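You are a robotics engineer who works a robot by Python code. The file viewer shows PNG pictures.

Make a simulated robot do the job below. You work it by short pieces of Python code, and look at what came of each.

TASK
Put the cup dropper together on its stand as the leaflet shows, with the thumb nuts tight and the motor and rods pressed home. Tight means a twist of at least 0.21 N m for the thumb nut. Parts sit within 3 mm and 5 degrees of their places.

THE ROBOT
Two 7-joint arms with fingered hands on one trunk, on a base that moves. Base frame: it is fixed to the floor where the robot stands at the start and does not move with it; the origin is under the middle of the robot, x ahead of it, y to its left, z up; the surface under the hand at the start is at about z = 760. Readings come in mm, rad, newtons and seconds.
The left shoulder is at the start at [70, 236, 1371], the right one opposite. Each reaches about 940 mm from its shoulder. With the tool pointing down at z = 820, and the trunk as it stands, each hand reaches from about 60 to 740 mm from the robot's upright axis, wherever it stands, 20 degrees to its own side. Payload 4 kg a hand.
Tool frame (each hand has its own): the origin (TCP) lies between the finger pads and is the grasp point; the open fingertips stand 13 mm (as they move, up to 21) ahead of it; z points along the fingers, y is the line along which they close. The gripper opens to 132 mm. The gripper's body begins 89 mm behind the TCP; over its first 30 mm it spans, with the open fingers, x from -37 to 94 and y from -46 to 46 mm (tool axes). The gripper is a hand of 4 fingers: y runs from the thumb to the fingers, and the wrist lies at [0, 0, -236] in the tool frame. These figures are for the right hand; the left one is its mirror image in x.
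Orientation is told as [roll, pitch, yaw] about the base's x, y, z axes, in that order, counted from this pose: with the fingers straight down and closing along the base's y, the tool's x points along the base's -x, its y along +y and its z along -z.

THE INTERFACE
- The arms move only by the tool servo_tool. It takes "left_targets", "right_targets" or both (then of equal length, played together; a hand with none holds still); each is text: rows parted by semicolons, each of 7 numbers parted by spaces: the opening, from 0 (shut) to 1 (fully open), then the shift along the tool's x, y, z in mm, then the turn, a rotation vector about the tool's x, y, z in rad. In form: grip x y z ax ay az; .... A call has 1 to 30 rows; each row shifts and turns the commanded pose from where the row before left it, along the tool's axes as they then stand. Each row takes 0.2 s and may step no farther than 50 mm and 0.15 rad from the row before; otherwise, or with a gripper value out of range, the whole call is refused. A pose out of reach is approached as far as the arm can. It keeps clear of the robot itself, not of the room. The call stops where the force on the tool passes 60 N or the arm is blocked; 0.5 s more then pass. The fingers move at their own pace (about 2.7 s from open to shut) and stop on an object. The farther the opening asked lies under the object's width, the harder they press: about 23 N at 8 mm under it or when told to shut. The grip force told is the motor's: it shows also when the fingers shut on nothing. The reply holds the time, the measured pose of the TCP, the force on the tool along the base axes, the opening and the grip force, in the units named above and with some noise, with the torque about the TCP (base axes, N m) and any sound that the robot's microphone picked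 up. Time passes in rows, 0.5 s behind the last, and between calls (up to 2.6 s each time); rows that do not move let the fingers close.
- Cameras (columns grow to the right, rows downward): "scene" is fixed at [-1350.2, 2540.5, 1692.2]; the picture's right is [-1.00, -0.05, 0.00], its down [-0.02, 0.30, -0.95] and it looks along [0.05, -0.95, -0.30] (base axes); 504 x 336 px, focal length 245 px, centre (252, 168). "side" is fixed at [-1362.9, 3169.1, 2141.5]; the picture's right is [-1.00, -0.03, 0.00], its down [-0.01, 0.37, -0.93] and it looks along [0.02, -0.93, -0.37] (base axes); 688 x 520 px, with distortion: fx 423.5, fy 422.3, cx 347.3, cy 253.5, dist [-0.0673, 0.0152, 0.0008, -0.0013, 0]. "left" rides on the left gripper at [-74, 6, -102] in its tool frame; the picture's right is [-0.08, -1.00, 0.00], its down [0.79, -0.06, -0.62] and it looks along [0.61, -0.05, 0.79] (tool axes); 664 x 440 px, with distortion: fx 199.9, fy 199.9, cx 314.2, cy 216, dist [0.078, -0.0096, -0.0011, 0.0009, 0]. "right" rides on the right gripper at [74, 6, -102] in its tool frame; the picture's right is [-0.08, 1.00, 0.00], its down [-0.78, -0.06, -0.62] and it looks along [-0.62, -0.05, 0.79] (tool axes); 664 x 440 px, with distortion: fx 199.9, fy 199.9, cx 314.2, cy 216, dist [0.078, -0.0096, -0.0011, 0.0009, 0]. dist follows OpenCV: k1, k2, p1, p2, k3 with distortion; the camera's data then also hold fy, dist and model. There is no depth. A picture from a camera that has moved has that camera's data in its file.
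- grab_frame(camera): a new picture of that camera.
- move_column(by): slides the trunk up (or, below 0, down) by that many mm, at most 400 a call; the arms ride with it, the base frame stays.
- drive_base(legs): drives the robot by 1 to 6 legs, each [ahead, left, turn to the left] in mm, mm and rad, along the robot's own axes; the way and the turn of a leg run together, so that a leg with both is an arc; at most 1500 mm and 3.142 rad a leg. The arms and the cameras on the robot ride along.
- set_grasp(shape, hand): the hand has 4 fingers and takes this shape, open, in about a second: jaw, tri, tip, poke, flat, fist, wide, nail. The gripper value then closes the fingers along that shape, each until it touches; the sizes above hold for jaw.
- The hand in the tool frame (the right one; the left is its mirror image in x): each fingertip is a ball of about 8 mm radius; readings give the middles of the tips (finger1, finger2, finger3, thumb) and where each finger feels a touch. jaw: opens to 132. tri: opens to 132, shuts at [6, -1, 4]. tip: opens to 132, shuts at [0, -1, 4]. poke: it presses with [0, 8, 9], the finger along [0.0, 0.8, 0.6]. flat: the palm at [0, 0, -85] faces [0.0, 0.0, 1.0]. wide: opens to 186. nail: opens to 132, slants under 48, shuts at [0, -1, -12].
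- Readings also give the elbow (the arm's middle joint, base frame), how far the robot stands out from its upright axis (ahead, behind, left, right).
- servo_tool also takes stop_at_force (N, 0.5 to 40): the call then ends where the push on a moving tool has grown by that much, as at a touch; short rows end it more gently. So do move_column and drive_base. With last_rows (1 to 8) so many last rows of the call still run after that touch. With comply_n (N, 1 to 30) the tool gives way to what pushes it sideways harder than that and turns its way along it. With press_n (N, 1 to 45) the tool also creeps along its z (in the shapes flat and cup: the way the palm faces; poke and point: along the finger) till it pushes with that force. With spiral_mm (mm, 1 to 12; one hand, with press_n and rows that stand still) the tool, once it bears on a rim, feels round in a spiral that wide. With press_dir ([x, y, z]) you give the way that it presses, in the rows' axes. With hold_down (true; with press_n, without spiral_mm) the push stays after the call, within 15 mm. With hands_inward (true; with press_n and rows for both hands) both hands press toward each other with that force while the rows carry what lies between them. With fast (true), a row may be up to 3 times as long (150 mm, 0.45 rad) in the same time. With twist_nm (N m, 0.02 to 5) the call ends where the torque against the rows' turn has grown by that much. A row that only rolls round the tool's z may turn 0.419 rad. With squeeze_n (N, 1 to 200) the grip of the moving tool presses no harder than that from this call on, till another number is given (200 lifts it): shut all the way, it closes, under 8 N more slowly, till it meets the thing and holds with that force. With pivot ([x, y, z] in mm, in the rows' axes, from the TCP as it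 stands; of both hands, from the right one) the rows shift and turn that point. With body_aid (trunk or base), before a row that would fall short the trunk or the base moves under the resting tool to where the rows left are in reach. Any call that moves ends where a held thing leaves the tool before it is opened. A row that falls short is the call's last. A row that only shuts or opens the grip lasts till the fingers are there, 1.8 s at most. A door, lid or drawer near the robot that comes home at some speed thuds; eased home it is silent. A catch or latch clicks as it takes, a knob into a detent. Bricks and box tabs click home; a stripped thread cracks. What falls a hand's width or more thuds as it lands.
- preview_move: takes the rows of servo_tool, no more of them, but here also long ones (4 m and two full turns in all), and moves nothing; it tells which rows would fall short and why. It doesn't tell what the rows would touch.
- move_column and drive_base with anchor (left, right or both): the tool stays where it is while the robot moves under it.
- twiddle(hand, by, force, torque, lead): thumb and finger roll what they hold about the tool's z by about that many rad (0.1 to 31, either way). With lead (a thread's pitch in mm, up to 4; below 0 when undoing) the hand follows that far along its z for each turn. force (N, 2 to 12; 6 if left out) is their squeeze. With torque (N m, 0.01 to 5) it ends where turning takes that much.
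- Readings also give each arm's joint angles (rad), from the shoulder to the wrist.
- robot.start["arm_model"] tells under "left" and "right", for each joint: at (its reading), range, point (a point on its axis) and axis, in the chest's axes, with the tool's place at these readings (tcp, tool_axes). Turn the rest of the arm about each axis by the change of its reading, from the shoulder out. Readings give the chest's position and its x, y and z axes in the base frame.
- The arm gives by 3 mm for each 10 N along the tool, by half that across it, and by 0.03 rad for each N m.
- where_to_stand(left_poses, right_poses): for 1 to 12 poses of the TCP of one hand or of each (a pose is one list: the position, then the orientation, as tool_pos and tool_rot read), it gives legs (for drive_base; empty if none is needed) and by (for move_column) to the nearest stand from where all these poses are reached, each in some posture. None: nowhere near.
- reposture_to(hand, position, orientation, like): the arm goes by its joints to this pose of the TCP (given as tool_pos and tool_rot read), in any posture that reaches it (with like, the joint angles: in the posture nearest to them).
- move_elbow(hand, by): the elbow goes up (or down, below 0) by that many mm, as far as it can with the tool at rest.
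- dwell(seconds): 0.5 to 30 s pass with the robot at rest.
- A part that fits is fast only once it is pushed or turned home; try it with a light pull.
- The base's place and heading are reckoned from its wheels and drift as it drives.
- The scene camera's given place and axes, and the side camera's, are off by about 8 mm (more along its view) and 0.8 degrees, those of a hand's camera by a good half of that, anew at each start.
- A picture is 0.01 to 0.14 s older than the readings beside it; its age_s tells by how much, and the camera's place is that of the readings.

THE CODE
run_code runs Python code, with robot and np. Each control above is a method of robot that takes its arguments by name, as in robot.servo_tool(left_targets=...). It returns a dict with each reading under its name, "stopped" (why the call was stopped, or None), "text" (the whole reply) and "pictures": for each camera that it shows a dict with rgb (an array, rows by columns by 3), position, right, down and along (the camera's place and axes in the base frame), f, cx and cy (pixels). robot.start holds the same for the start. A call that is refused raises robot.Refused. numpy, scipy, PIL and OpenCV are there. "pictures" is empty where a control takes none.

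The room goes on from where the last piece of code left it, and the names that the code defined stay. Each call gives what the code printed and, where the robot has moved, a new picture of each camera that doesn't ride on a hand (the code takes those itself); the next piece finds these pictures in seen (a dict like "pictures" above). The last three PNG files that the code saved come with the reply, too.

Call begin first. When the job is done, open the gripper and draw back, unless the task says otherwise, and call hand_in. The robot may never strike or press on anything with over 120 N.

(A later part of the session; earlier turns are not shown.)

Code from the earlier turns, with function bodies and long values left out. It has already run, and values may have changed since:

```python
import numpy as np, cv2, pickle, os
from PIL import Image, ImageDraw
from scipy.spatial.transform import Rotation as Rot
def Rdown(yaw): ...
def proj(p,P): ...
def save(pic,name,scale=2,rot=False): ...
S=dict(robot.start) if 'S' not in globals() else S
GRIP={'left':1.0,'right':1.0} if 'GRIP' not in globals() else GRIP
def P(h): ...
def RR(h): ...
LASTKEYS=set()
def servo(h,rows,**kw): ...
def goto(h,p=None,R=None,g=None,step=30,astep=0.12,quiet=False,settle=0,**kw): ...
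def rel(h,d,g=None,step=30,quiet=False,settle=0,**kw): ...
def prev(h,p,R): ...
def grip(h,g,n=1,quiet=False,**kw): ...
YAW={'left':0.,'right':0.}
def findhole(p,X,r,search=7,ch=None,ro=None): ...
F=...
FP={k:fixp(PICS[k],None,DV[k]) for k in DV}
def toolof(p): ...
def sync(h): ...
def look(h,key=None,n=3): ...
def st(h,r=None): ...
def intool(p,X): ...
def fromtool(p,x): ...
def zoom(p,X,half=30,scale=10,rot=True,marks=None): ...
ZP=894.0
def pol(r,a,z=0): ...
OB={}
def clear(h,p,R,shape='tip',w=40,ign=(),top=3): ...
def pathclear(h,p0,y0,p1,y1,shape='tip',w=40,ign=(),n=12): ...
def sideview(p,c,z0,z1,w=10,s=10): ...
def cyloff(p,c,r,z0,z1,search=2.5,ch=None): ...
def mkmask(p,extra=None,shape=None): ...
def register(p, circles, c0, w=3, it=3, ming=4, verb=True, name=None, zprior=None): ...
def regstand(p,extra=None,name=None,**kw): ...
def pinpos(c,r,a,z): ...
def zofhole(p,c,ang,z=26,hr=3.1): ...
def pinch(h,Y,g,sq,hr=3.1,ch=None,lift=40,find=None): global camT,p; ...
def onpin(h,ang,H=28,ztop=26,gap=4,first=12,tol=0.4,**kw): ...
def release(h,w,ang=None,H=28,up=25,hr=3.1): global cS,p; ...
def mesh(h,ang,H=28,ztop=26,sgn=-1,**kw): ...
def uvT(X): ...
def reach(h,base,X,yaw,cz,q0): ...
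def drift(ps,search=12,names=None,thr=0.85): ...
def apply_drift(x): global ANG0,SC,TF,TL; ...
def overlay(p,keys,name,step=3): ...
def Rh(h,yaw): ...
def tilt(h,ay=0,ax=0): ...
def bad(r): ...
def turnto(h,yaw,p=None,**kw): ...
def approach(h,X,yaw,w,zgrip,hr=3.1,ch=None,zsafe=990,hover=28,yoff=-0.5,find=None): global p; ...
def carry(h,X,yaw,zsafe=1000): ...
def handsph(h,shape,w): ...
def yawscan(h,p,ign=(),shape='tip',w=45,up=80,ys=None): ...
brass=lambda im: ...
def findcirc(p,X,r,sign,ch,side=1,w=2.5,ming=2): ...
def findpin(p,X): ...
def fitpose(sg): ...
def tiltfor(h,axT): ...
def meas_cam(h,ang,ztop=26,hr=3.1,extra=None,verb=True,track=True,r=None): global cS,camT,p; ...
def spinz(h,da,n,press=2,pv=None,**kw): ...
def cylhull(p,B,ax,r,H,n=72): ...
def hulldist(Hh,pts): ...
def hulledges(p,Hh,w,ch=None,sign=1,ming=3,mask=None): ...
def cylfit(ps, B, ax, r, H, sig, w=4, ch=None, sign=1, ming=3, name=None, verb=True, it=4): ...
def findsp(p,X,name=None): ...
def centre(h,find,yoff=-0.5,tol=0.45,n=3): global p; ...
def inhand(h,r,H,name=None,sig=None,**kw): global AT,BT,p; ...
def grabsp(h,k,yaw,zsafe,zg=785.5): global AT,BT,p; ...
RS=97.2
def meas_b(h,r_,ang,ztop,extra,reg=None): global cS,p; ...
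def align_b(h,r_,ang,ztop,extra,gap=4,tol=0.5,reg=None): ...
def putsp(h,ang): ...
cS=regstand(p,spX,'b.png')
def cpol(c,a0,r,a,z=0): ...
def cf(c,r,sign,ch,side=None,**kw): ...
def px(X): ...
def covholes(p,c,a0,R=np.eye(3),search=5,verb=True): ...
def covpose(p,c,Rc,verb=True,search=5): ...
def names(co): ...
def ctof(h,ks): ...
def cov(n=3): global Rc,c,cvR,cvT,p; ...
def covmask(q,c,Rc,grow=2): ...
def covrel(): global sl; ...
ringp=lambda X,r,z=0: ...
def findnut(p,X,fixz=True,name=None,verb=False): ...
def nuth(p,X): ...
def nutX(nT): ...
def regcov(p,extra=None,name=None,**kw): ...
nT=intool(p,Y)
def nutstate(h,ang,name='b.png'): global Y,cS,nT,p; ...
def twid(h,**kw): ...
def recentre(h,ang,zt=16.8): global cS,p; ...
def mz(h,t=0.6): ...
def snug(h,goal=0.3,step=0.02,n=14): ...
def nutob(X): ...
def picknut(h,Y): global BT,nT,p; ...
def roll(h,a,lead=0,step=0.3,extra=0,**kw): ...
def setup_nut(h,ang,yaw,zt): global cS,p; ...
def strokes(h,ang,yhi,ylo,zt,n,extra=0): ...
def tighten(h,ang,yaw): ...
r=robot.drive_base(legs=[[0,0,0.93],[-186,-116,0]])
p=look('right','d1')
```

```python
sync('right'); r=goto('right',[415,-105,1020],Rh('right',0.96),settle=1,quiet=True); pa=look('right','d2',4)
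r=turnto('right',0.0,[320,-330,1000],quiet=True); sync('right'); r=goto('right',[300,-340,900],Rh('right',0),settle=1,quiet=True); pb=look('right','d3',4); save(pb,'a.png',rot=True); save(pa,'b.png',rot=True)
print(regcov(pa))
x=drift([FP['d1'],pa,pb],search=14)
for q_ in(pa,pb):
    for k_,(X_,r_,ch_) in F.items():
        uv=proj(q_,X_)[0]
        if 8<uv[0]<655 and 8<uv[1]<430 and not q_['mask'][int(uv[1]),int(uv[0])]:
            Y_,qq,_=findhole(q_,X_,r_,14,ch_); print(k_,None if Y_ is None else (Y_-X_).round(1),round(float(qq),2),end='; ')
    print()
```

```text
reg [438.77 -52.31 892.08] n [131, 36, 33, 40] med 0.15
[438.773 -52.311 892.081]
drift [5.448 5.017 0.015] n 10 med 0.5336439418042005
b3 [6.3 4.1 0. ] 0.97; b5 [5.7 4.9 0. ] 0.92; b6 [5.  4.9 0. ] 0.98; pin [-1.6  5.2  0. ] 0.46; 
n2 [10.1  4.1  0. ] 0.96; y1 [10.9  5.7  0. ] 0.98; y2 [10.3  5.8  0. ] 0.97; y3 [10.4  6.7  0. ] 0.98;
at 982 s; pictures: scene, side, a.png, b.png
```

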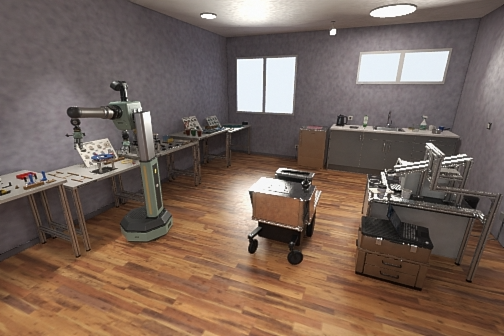

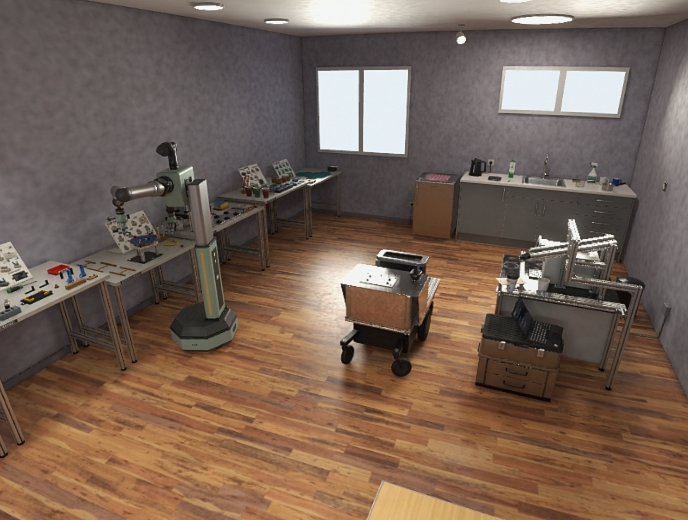

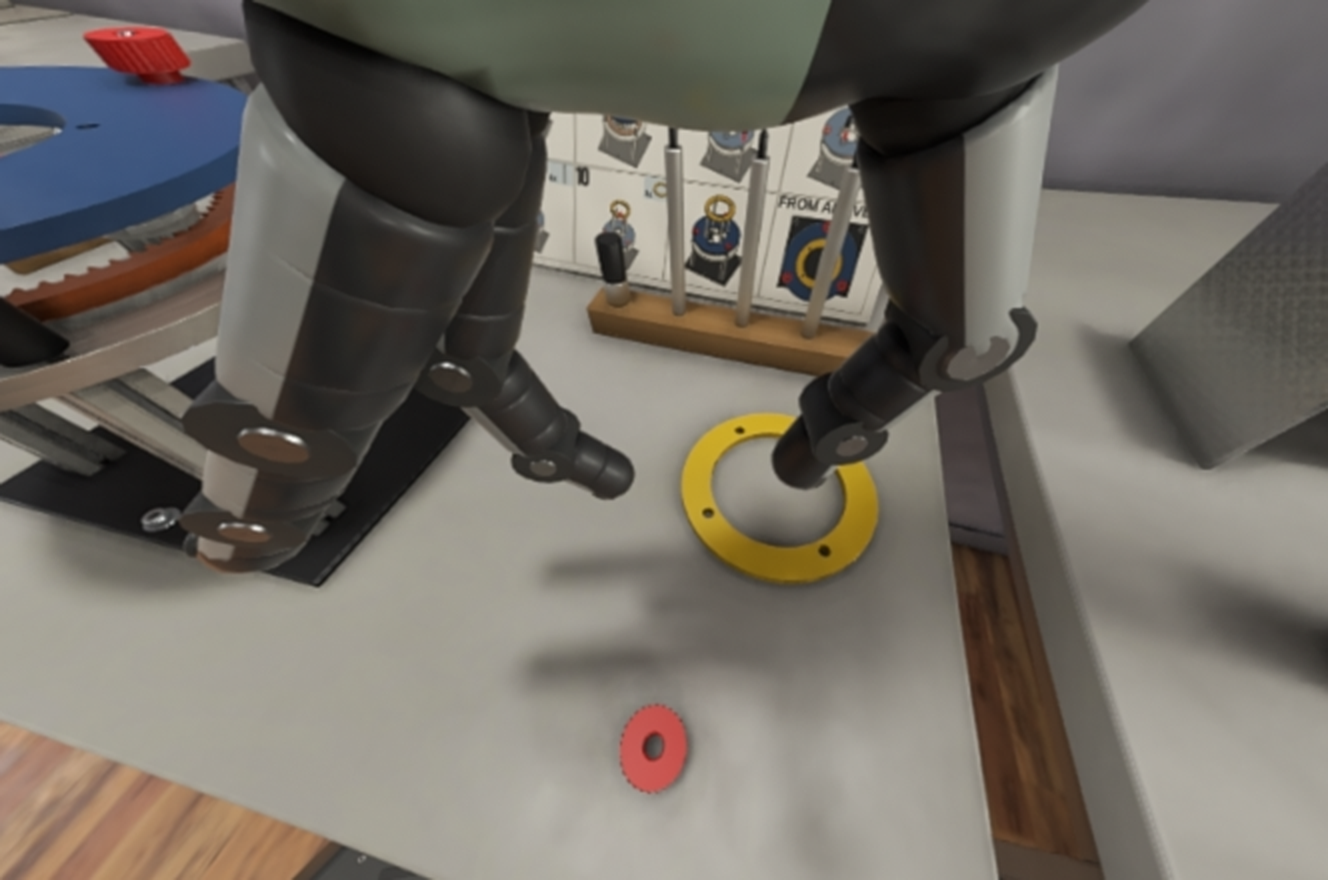

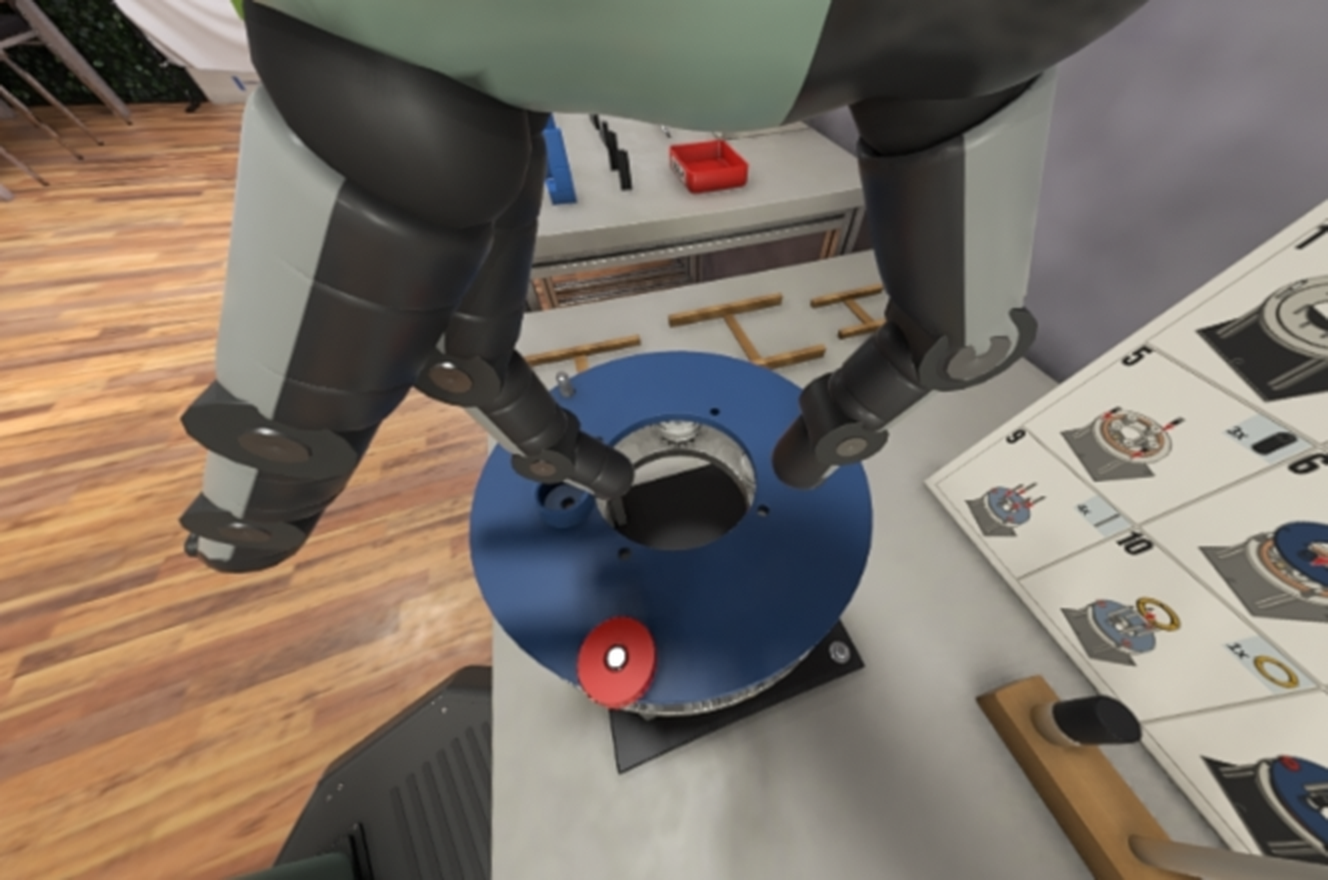

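```python
apply_drift(x); N2=np.array(F['n2'][0]); YN=0.4; GRIP['right']=46/132
sync('right'); r=turnto('right',YN,N2+[0,0,100],quiet=True); sync('right')
prev('right',N2+[0,0,1],Rh('right',YN)); print(S['right_joint angles'],clear('right',N2,Rh('right',YN),'tip',46,('n2',)))
r=goto('right',N2+[0,0,35],Rh('right',YN),step=12,settle=1,stop_at_force=4)
p=look('right','n2a',4); Y,q=nuth(p,N2); print(Y,q,S['right_joint angles'])
if q>0.9 and not bad(r): picknut('right',Y)
```

```text
SC [437.937 -53.006] ANG0 -20.207310556983185
every row is in reach
right fingertips at the last pose, as now bent (base frame): [[175.0, -227.0, 787.0], [224.0, -285.0, 770.0], [217.0, -209.0, 787.0], [249.0, -343.0, 773.0]]
[1.094, 1.229, -2.155, 2.187, -0.686, -0.661, 0.295] [(53.1, 'yellow'), (119.3, 'tableR'), (162.2, 'leg2')]
r t=986 pos [ 237.2 -313.6  810.4] rpy [-0.006 -0.004  0.399] F [-0.1 -0.4  0.8] M [-0.01  0.    0.01] w 45.8 ff 0.1  
[ 236.86  -314.141  774.233] 0.9802665 [0.956, 1.087, -2.159, 1.984, -0.511, -0.648, 0.22]
d [-0.05  0.56 -9.  ] 0.9742111
r t=990 pos [ 235.1 -313.8  774.4] rpy [-0.006 -0.004  0.399] F [-0.1  0.8  0.7] M [ 0.02 -0.01 -0.01] w 45.4 ff 0.1 | STOP: stopped in row 8 (right hand): the force on the tool changed by as much as was asked; the commanded pose now l {'right_touch': [None, [2.8, 31.1, 15.1], None, None]}
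in tool [ 1.56  0.05 -1.81] world [ 233.5 -315.   777.9] 0.9695401
[ 0.55 -0.44 -1.13] 0.9680276
r t=992 pos [ 234.2 -312.6  777.6] rpy [-0.006 -0.004  0.399] F [ 0.6 -0.4  0.1] M [0.01 0.   0.01] w 25.3 ff 8.0  {'right_touch': [None, [-0.2, 12.6, 5.2], None, [-1.1, -15.4, 2.9]], 'right_mean force': [0.09, -0.08, 0.09]}
gripped [ 0.08 -1.25 -1.23] 0.9412084
r t=994 pos [ 232.7 -313.7  805.7] rpy [-0.006 -0.004  0.399] F [0.1 0.2 0.3] M [ 0.   -0.02  0.02] w 25.3 ff 8.1  {'right_touch': [None, [-0.2, 13.2, 4.8], None, [-1.6, -14.2, 2.5]]}
lifted [ 0.12 -1.28 -1.23] 0.94935924
at 994 s; pictures: scene, side, b.png
```

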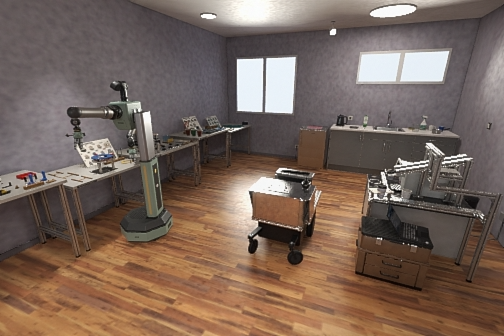

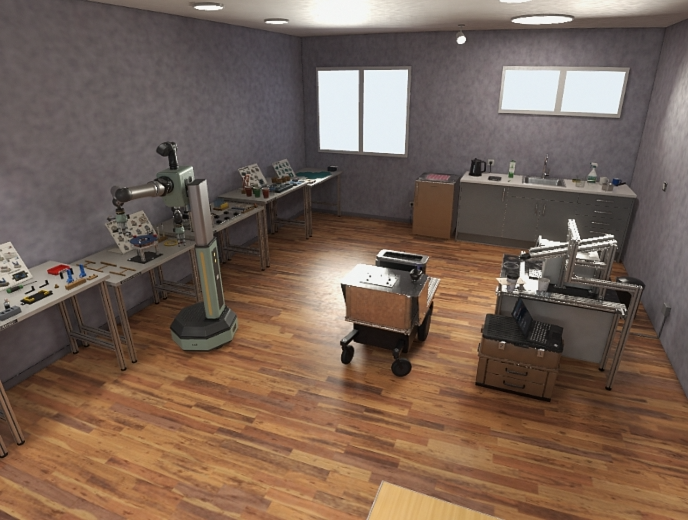

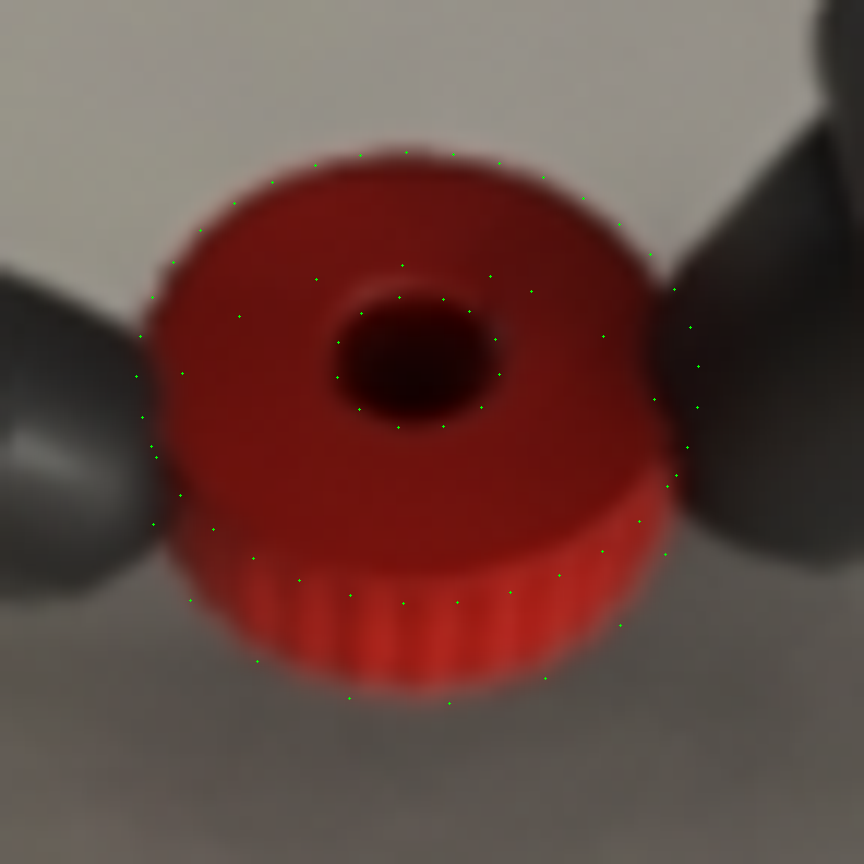

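```python
Y,q=nuth(p,fromtool(p,nT+[-1.9,0,2.6])); nT=intool(p,Y); BT=nT+[0.2,0,16]; print(nT)
sync('right'); r=goto('right',[270,-300,1000],step=25,quiet=True)
YN=1.2
X=pol(RS,120,ZP+53.5+16)-Rh('right',YN)@BT; print(X)
r=turnto('right',YN,[X[0],X[1],1000],quiet=True,step=25); sync('right'); r=goto('right',X,Rh('right',YN),step=8,settle=1)
print(S['right_joint angles'],S['right_elbow']); prev('right',X-[0,0,36],Rh('right',YN)); prev('right',X-[0,0,36],Rh('right',-0.8))
d=meas_b('right',RS,120,53.5,nutX(nT),regcov); regcov(p,nutX(nT),name='a.png')
T_=pinpos(cS,RS,120,53.5)
Image.fromarray(zoom(p,T_,40,11,marks=np.vstack([ringp(T_,3)[::3],ringp(T_,4.6,-15.5)[::3],fromtool(p,nT)]))).save('b.png')
```

```text
[-1.773 -1.508  1.373]
[419.43   41.858 980.873]
r t=1000 pos [419.4  43.1 980.3] rpy [-0.002  0.     1.196] F [-0.1  0.  -0.6] M [-0.02 -0.02  0.02] w 23.9 ff 8.6  {'right_touch': [None, [0.3, 14.1, 4.9], None, [-1.4, -14.4, 3.5]]}
[1.503, 0.052, -1.948, 1.684, -1.199, -0.112, 0.44] [419.4, -220.4, 1400.2]
every row is in reach
right fingertips at the last pose, as now bent (base frame): [[333.0, 49.0, 943.0], [402.0, 47.0, 940.0], [355.0, 90.0, 942.0], [439.0, 33.0, 942.0]]
every row is in reach
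right fingertips at the last pose, as now bent (base frame): [[464.0, 115.0, 943.0], [433.0, 54.0, 940.0], [492.0, 78.0, 942.0], [405.0, 26.0, 942.0]]
target - bottom [  0.14   1.19 -17.01] c [438.9 -54.2 892. ] rpy [0.001 0.002 1.197]
reg [438.94 -54.18 891.99] n [80, 15, 35] med 0.11
at 1000 s; pictures: scene, side, a.png, b.png
```

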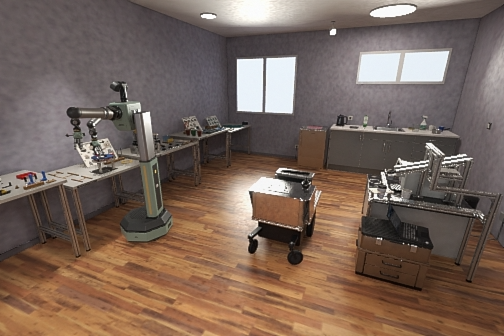

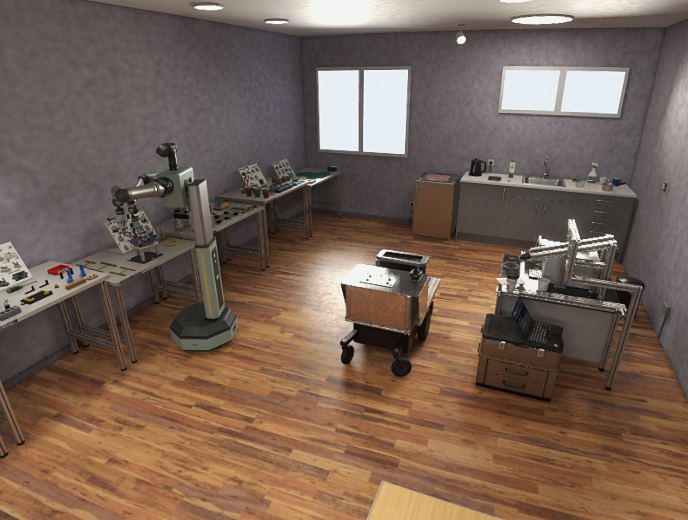

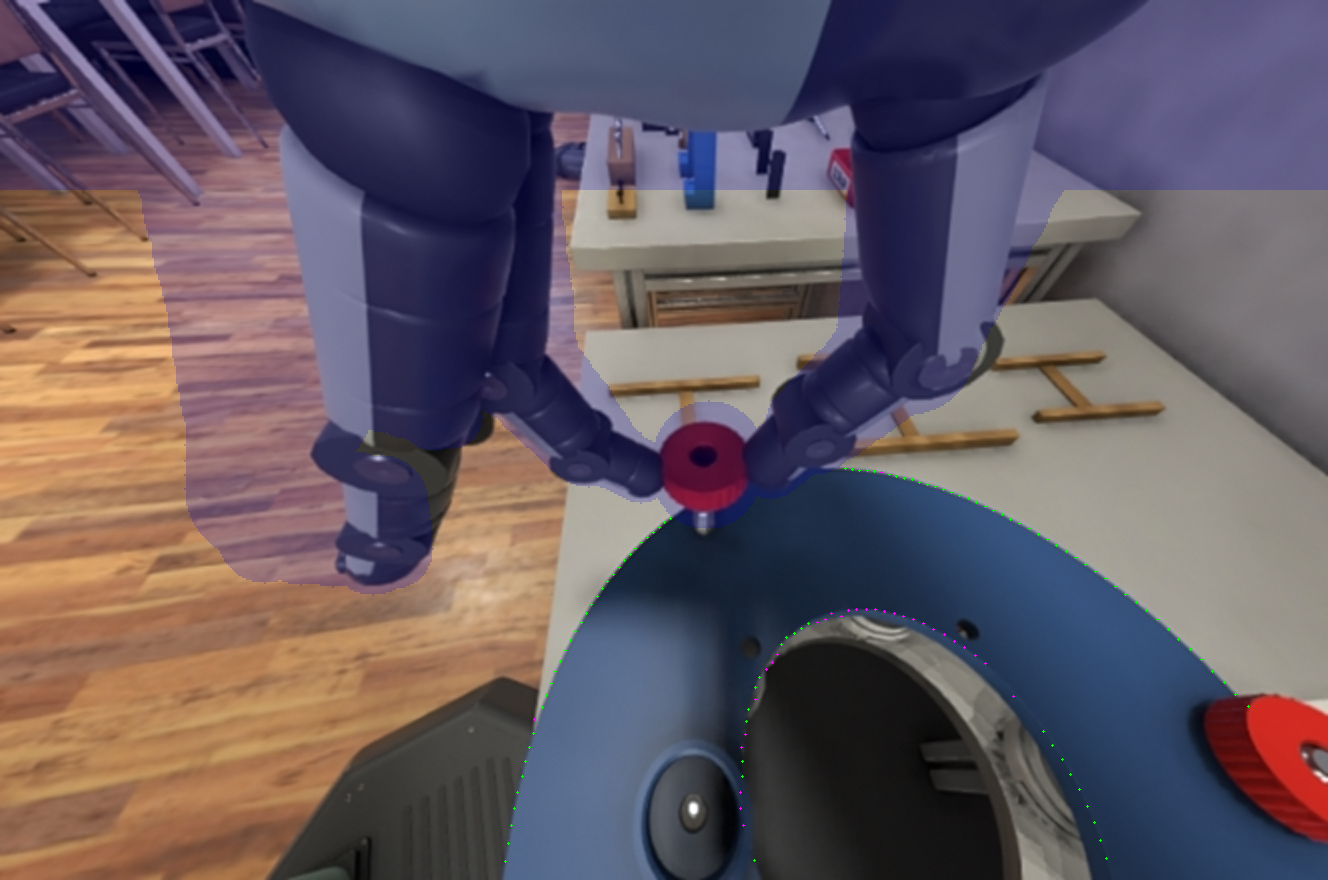

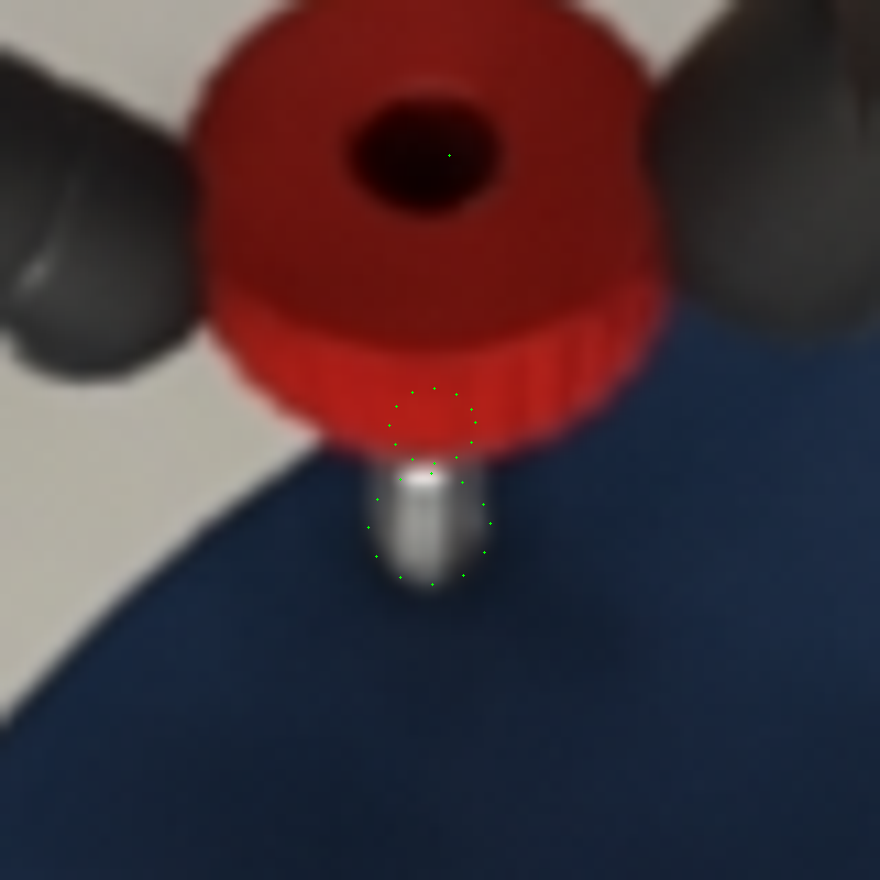

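```python
FP['sock1']=p
Y,q=nuth(p,fromtool(p,nT)); nT=intool(p,Y); BT=nT+[0.0,-0.2,16]; print(nT)
d=align_b('right',RS,120,53.5,nutX(nT),gap=3,tol=0.5,reg=regcov)
Y,q=nuth(p,fromtool(p,nT)); print(intool(p,Y))
r=rel('right',[d[0]*.5,d[1]*.5,d[2]-14],step=1,stop_at_force=2)
nutstate('right',120)
for y_ in np.arange(-1.2,2.2,0.3): print(round(y_,1),clear('right',pol(RS,120,932+16.5),Rh('right',y_),'tip',38,('stud1','cover','pin0','pin1','pin2','pin3','pin4','ring','plate'),1),end=' ')
```

```text
[-1.707 -0.143  1.374]
target - bottom [  1.18   0.65 -17.01] c [438.9 -54.2 892. ] rpy [0.001 0.002 1.197]
target - bottom [ 0.08  0.46 -2.94] c [438.5 -50.9 892.3] rpy [-0.001  0.001  1.196]
[-1.708 -0.113  1.374]
r t=1005 pos [419.8  41.2 953.7] rpy [0.    0.    1.194] F [-1.2 -1.1 -2.1] M [ 0.    0.01 -0.04] w 23.9 ff 8.4 | STOP: stopped in row 15 (right hand): the force on the tool changed by as much as was asked; the commanded pose now  {'right_touch': [None, [0.0, 12.7, 4.3], None, [-1.0, -14.0, 3.4]]}
nut top over cover (on axis) 19.03 side 0.44 | TCP over cover 22.97 | stud axis in tool [-3.12 -1.19  3.94] q 0.97
-1.2 [(35.9, 'socket')] -0.9 [(27.6, 'socket')] -0.6 [(23.0, 'socket')] -0.3 [(23.7, 'socket')] 0.0 [(29.3, 'socket')] 0.3 [(38.4, 'socket')] 0.6 [(49.0, 'socket')] 0.9 [(50.7, 'leg1')] 1.2 [(51.1, 'leg1')] 1.5 [(46.4, 'socket')] 1.8 [(24.0, 'socket')] 2.1 [(0.2, 'socket')]
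at 1005 s; pictures: scene, side, b.png
```

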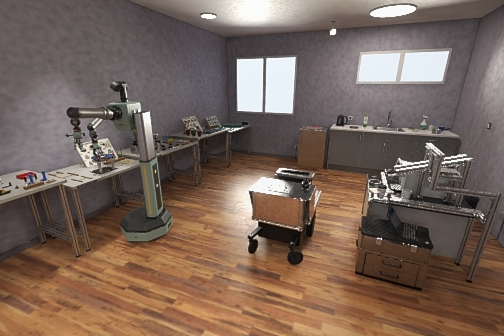

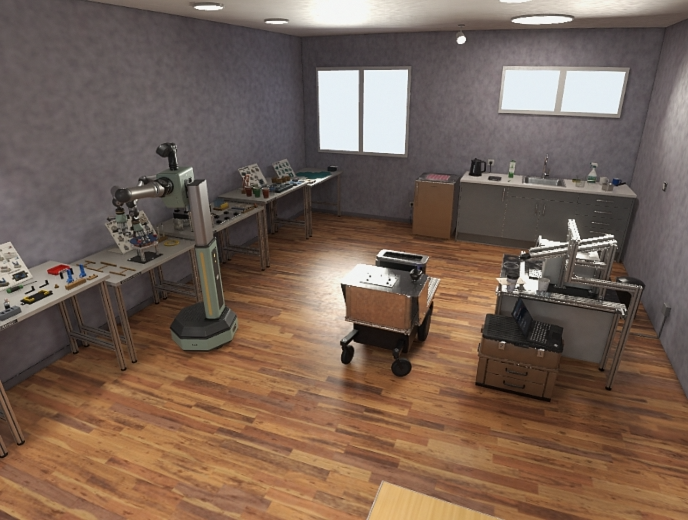

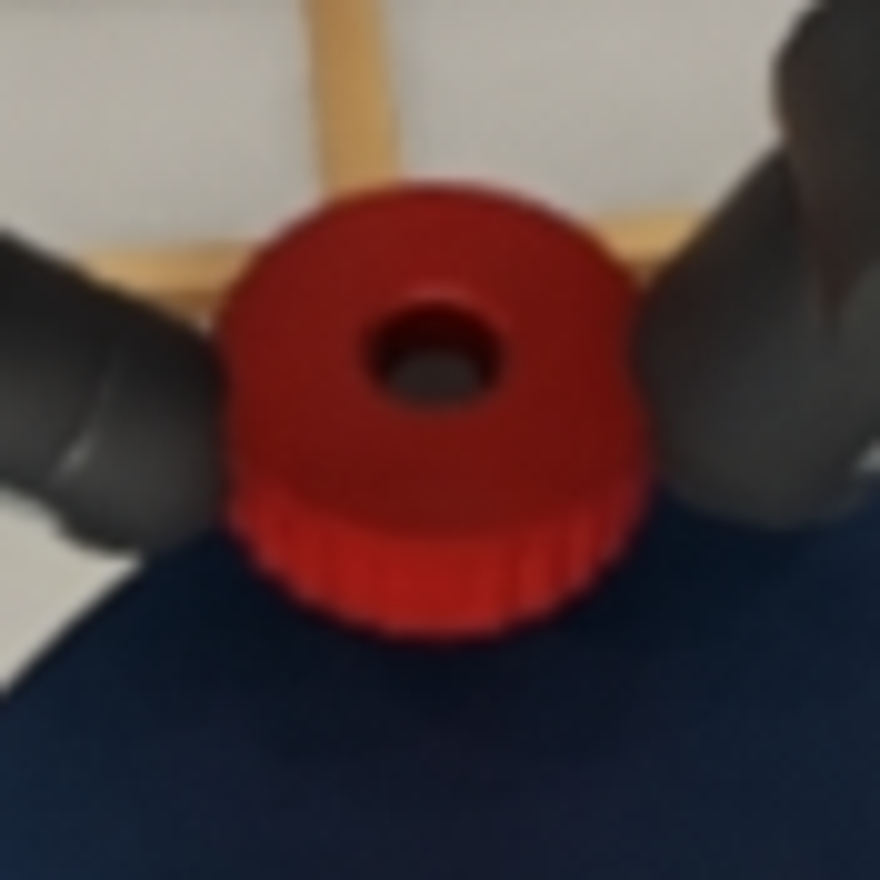

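```python
TREF={'left':np.array([0,-0.3,0.]),'right':np.array([-1.3,-0.4,1.5])}
def setup_nut(h,ang,yaw,zt):
    global p,cS
    roll(h,YAW[h]-yaw,step=0.4)
    p=look(h); cS=regcov(p,nutX(nT),verb=False); A=pinpos(cS,RS,ang,38+zt); d=A-fromtool(p,TREF[h])
    e=np.linalg.norm(Rot.from_matrix(RR(h).T@Rdown(yaw)).as_rotvec())
    if np.linalg.norm(d)>4: raise RuntimeError('far %s'%d)
    if np.linalg.norm(d)>0.7 or e>0.012: goto(h,P(h)+d,Rdown(yaw),quiet=True,settle=1)
    YAW[h]=yaw
    return d,e
YAW['right']=1.194
zt=strokes('right',120,1.5,-0.8,21.0,3,extra=0.4)
nutstate('right',120,'a.png')
if not S['stopped']: zt=strokes('right',120,1.5,-0.8,zt,9)
nutstate('right',120,'b.png')
```

```text
stroke 0 d [ 1.1  1.2 -1. ] e 0.007 turned 2.31 zt 20.5 F [-0.8, -0.2, 0.5] M [0.0, 0.02, 0.0] w 24.2  []
stroke 1 d [ 0.1 -0.9  0.5] e 0.013 turned 2.30 zt 20.1 F [-3.6, 2.1, 0.1] M [0.01, 0.01, 0.06] w 25.2  []
stroke 2 d [-1.2  0.7  0.4] e 0.006 turned 2.31 zt 19.6 F [-1.7, 1.7, 0.3] M [0.03, 0.01, 0.01] w 26.2  []
nut top over cover (on axis) 19.31 side 0.73 | TCP over cover 21.11 | stud axis in tool [-0.07  0.33  1.8 ] q 0.91
stroke 0 d [ 0.9 -0.1  1.2] e 0.012 turned 2.31 zt 19.2 F [-3.0, 0.3, 0.9] M [0.03, 0.01, -0.02] w 24.9  []
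stroke 1 d [-1.  -0.1 -0.5] e 0.015 turned 2.31 zt 18.7 F [-0.9, 2.6, 0.2] M [0.02, -0.02, 0.01] w 23.0  []
stroke 2 d [ 0.3  0.4 -0.1] e 0.007 turned 2.30 zt 18.2 F [-1.4, 2.4, 0.3] M [0.01, -0.01, 0.04] w 23.3  []
stroke 3 d [ 0.1 -0.4  0.3] e 0.007 turned 2.31 zt 17.8 F [-0.3, 2.9, -0.5] M [0.03, -0.01, 0.04] w 25.2  []
stroke 4 d [ 0.6 -0.4  1.3] e 0.011 turned 2.30 zt 17.3 F [0.2, 1.2, 1.5] M [0.01, 0.02, 0.01] w 25.0  []
stroke 5 d [ 0.8 -0.3  0.4] e 0.005 turned 2.31 zt 16.9 F [-2.8, 1.4, -0.1] M [0.04, 0.05, 0.03] w 25.2  []
stroke 6 d [-1.1  0.7 -0.2] e 0.014 turned 2.30 zt 16.4 F [-0.7, 0.2, 1.4] M [0.01, 0.03, 0.07] w 26.0  []
stroke 7 d [-0.1 -0.8  0.7] e 0.005 turned 2.30 zt 16.0 F [1.3, 1.0, 0.3] M [-0.01, 0.0, 0.1] w 26.1  []
stroke 8 d [ 0.1  0.2 -0. ] e 0.005 turned 1.03 zt 15.7 F [-0.8, 0.0, 0.7] M [0.03, 0.01, 0.02] w 24.6 stopped in row 5 (right hand): the torque grew by the amount asked; the commanded pose is  []
nut top over cover (on axis) 16.27 side 0.17 | TCP over cover 16.37 | stud axis in tool [-4.05 -0.39  0.07] q 0.57
at 1090 s; pictures: scene, side, a.png, b.png
```

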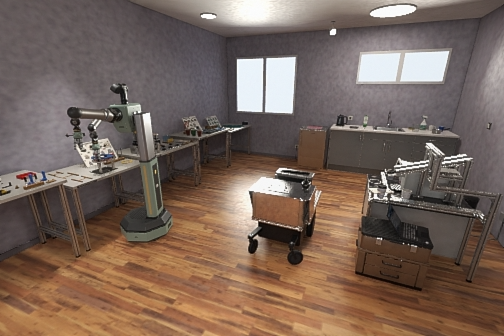

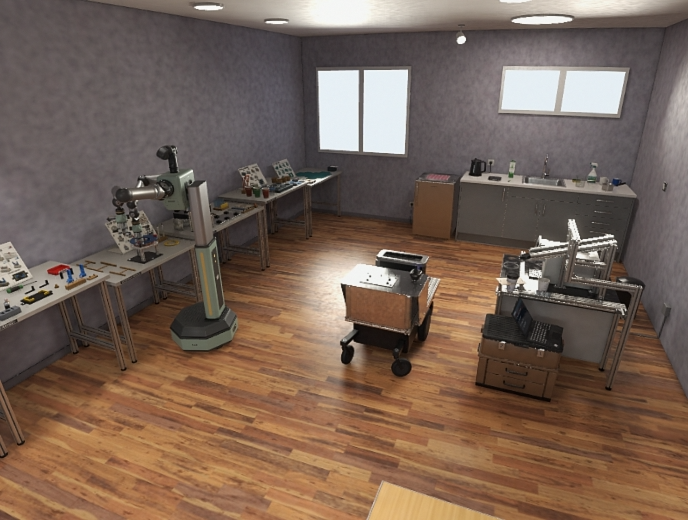

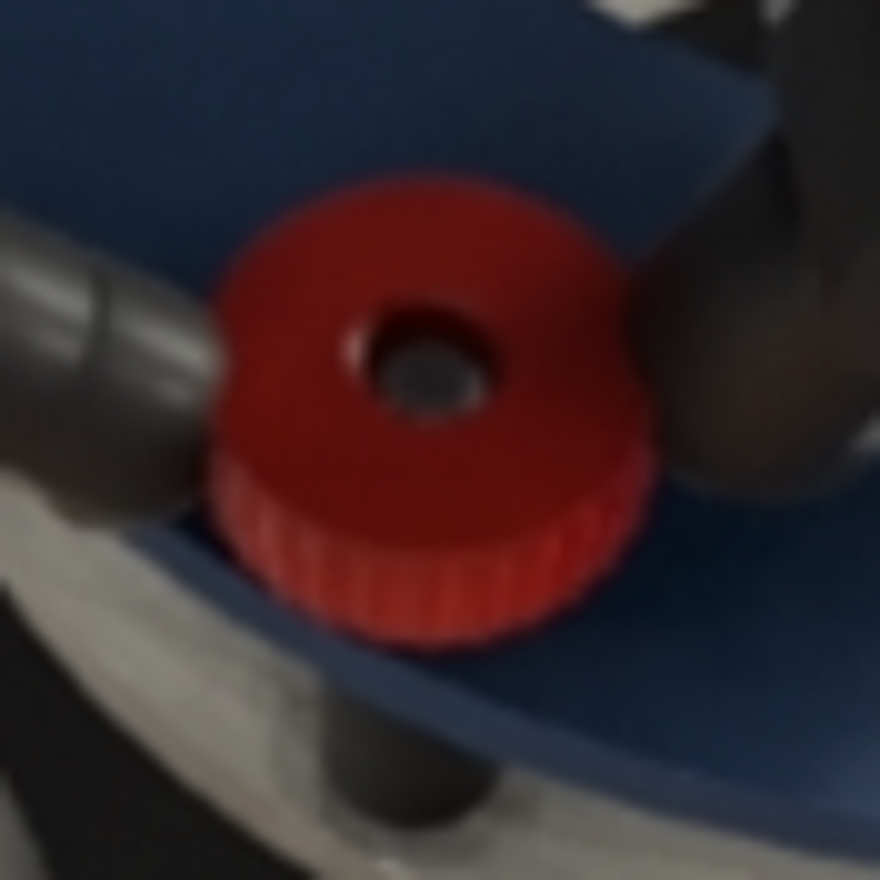

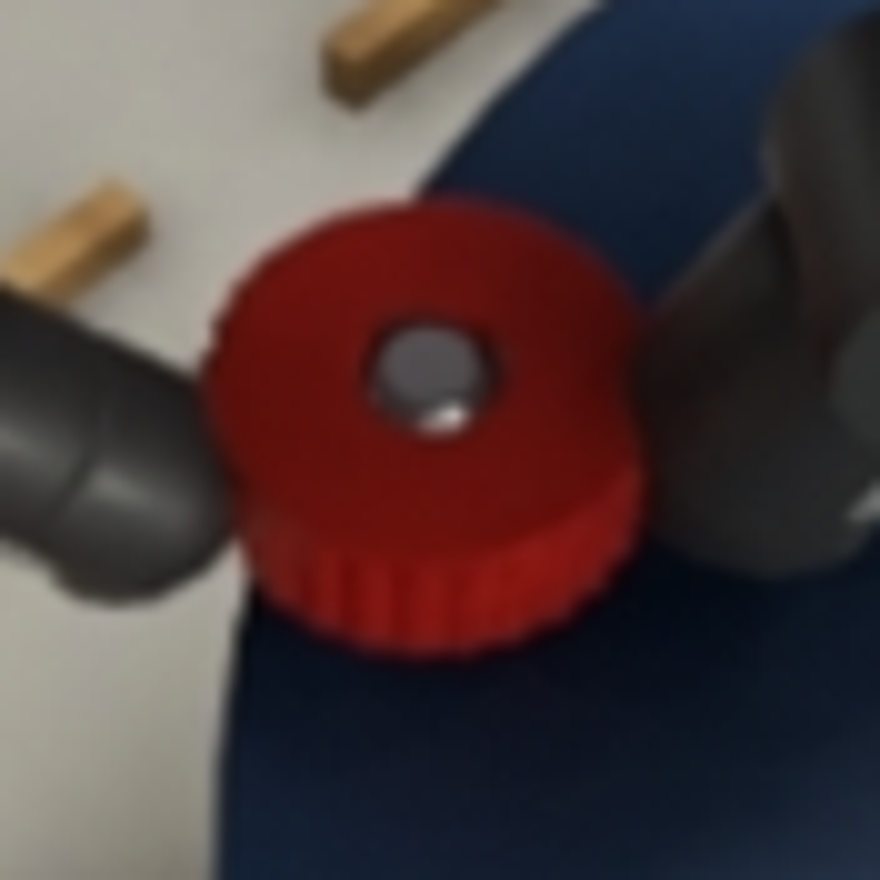

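```python
grip('right',38/132,1,quiet=True); print(setup_nut('right',120,0.8,16.8)); nutstate('right',120,'a.png')
grip('right',0.1,2,squeeze_n=200); print('Mz0',mz('right'))
r=roll('right',1.5,step=0.06,twist_nm=0.27); st('right')
if r['stopped']: snug('right')
nutstate('right',120,'b.png')
```

```text
Traceback (most recent call last):
  File "code156", line 1, in <module>
    grip('right',38/132,1,quiet=True); print(setup_nut('right',120,0.8,16.8)); nutstate('right',120,'a.png')
                                             ~~~~~~~~~^^^^^^^^^^^^^^^^^^^^^^
  File "code155", line 7, in setup_nut
    if np.linalg.norm(d)>4: raise RuntimeError('far %s'%d)
                            ^^^^^^^^^^^^^^^^^^^^^^^^^^^^^^
RuntimeError: far [2.962 1.502 2.417]
at 1092 s; pictures: scene, side
```

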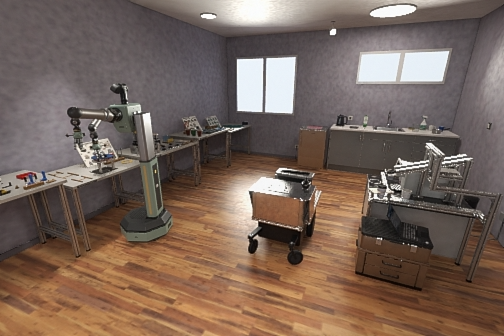

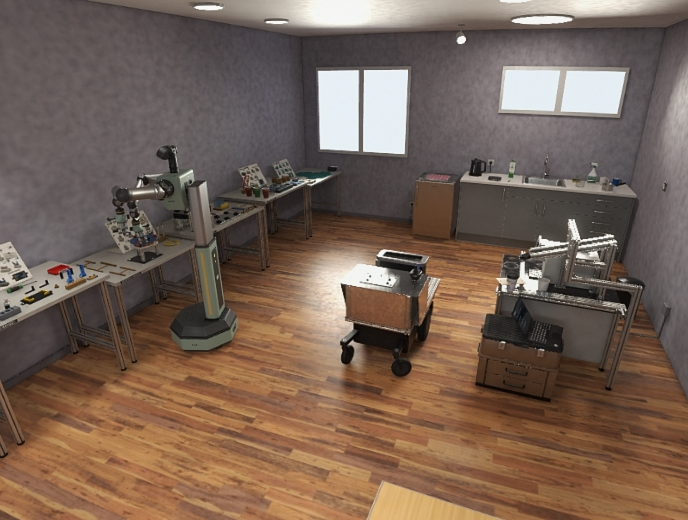

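```python
YAW['right']=0.8; sync('right'); goto('right',P('right')+np.array([2.96,1.5,2.4]),Rdown(0.8),quiet=True,settle=1)
print(setup_nut('right',120,0.801,16.8)); nutstate('right',120,'a.png')
grip('right',0.1,2,squeeze_n=200); print('Mz0',mz('right'))
r=roll('right',1.5,step=0.06,twist_nm=0.27); st('right')
if r['stopped']: snug('right')
nutstate('right',120,'b.png')
```

```text
(array([-0.212, -0.483, -0.815]), np.float64(0.0035273128167728597))
nut top over cover (on axis) 16.21 side 0.07 | TCP over cover 17.94 | stud axis in tool [-1.49  0.5   1.72] q 0.73
r t=1095 pos [422.1  42.7 948.3] rpy [0.008 0.006 0.803] F [-0.6  0.7 -0.3] M [-0.01  0.07  0.08] w 25.1 ff 22.4  {'right_touch': [None, [-0.4, 13.7, 3.3], None, [0.7, -14.5, 3.1]], 'right_mean force': [-0.22, 0.26, -0.11]}
Mz0 [0.03  0.03  0.068]
r t=1104 pos [420.3  44.4 947.5] rpy [-0.001  0.013 -0.481] F [-0.9  0.2 -0.7] M [0.07 0.   0.27] w 24.0 ff 23.5 | STOP: stopped in row 24 (right hand): the torque grew by the amount asked; the commanded pose is now the measured on {'right_touch': [None, [-0.9, 13.3, 4.8], None, [-0.2, -13.9, 3.0]]}
yaw -0.482 Mz 0.247 [-1.9, 1.5, -0.2] []
yaw -0.499 Mz 0.273 [-2.6, 1.6, 0.5] []
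yaw -0.515 Mz 0.255 [-2.4, 2.9, 0.6] []
yaw -0.542 Mz 0.268 [-3.8, 1.6, 1.2] []
yaw -0.564 Mz 0.150 [-6.5, 3.4, 0.0] []
yaw -0.582 Mz 0.168 [-5.6, 3.4, 0.8] []
yaw -0.604 Mz 0.150 [-6.1, 2.8, -0.8] []
yaw -0.624 Mz 0.175 [-4.7, 4.5, 0.0] []
yaw -0.643 Mz 0.198 [-5.1, 5.3, -0.5] []
yaw -0.661 Mz 0.212 [-4.3, 5.2, 0.4] []
yaw -0.682 Mz 0.230 [-4.4, 5.2, 0.2] []
yaw -0.697 Mz 0.255 [-6.7, 5.3, 0.1] []
yaw -0.719 Mz 0.258 [-6.3, 5.9, 0.6] []
yaw -0.737 Mz 0.285 [-6.4, 5.7, 0.7] []
nut top over cover (on axis) 16.74 side 0.15 | TCP over cover 17.80 | stud axis in tool [-5.33  0.63  0.96] q 0.45
at 1128 s; pictures: scene, side, a.png, b.png
```

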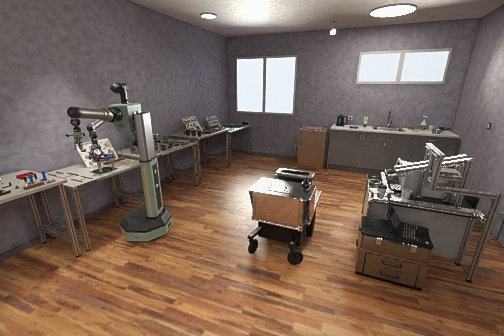

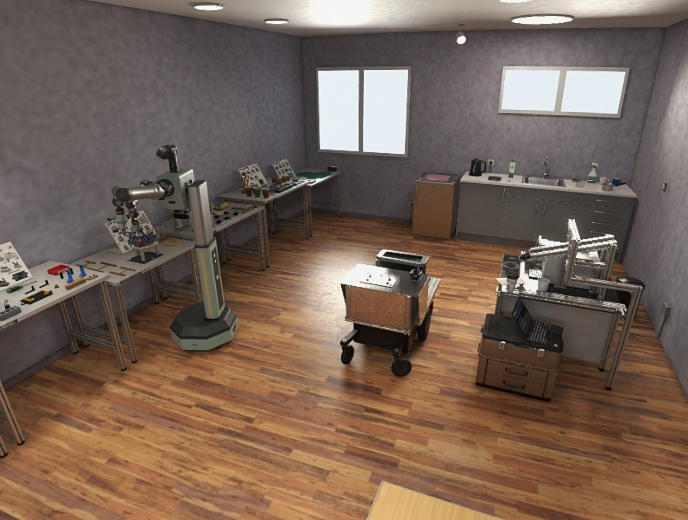

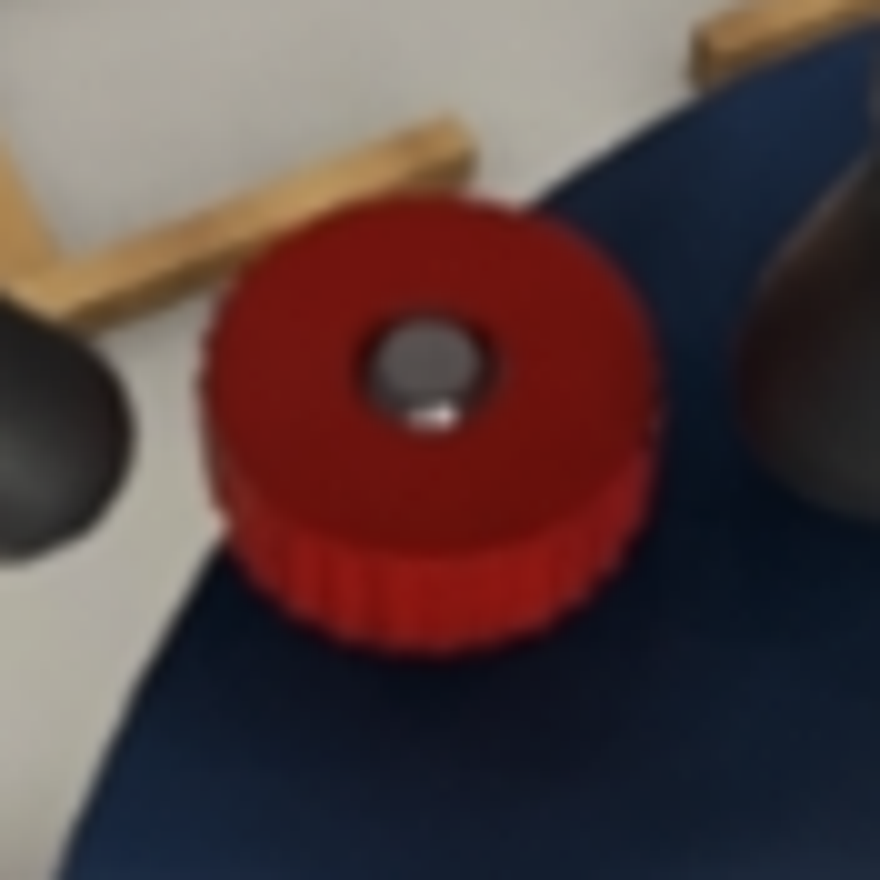

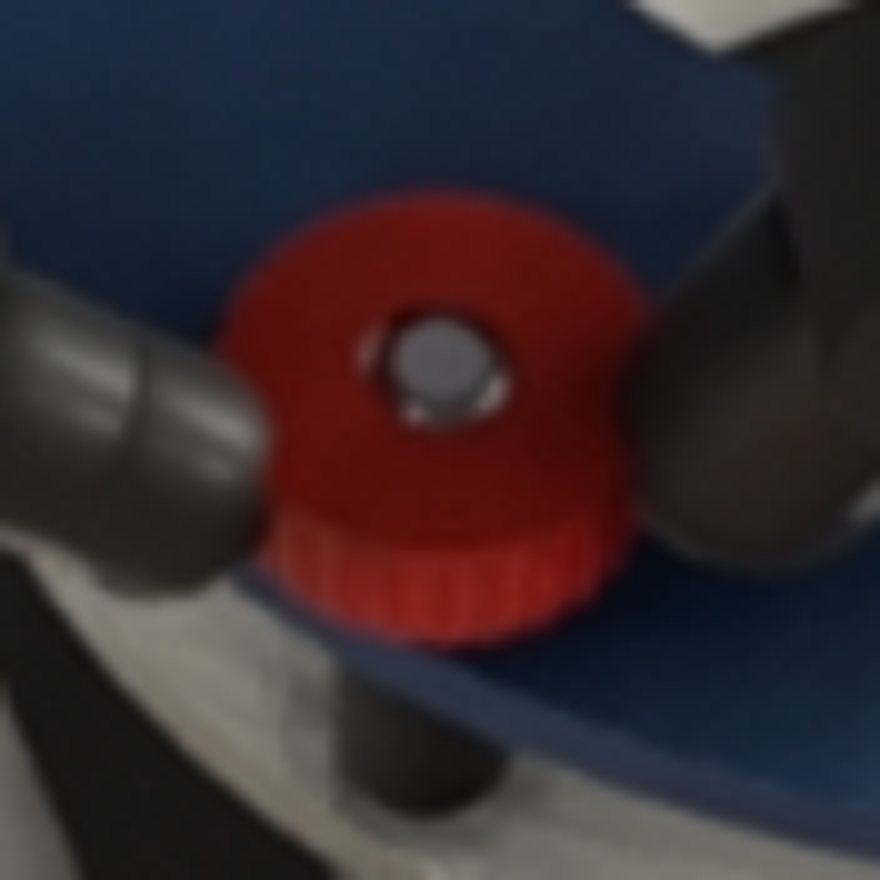

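```python
print([k for k in S if k not in robot.start and not k.startswith('stopped in')])
grip('right',38/132,2); YAW['right']=S['right_tool_rot'][2]
sync('right'); p=look('right'); cS=regcov(p,nutX(nT),verb=False); d=pinpos(cS,RS,120,38+16)-fromtool(p,[-1.0,-0.4,0.5]); print(d)
goto('right',P('right')+d,Rdown(YAW['right']),quiet=True,settle=1)
TREF['right']=np.array([-1.0,-0.4,0.5])
print(setup_nut('right',120,0.0,16.0)); nutstate('right',120,'a.png')
grip('right',0.1,2,squeeze_n=200); print('Mz0',mz('right'))
for i in range(14):
    r=servo('right',[[GRIP['right'],0,0,0,0,0,0.025]]); ex=[k for k in LASTKEYS if k not in robot.start and 'allow' not in k and 'touch' not in k]; m=mz('right')
    print('yaw %.3f'%S['right_tool_rot'][2],m.round(3),S['right_wrist_force'],S['right_touch'],ex)
    if m[2]>0.29: break
nutstate('right',120,'b.png')
```

```text
["right joints allow a turn about the tool's z of", 'right hand out of reach, approached as far as the arm can', "left joints allow a turn about the tool's z of", 'left_mean force', 'right_mean force', 'left_touch', 'left hand out of reach, approached as far as the arm can', 'right_touch', 'fingers rolled', 'strokes']
r t=1130 pos [417.9  48.  948.4] rpy [-0.005  0.023 -0.751] F [0.9 0.1 0.1] M [-0.01 -0.01 -0.01] w 38.7 ff 0.2  {'right_mean force': [-0.38, 0.11, -0.34]}
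[ 4.49  -3.252 -1.676]
Traceback (most recent call last):
  File "code158", line 6, in <module>
    print(setup_nut('right',120,0.0,16.0)); nutstate('right',120,'a.png')
          ~~~~~~~~~^^^^^^^^^^^^^^^^^^^^^^
  File "code155", line 7, in setup_nut
    if np.linalg.norm(d)>4: raise RuntimeError('far %s'%d)
                            ^^^^^^^^^^^^^^^^^^^^^^^^^^^^^^
RuntimeError: far [-3.602  4.173 -0.356]
at 1132 s; pictures: scene, side
```

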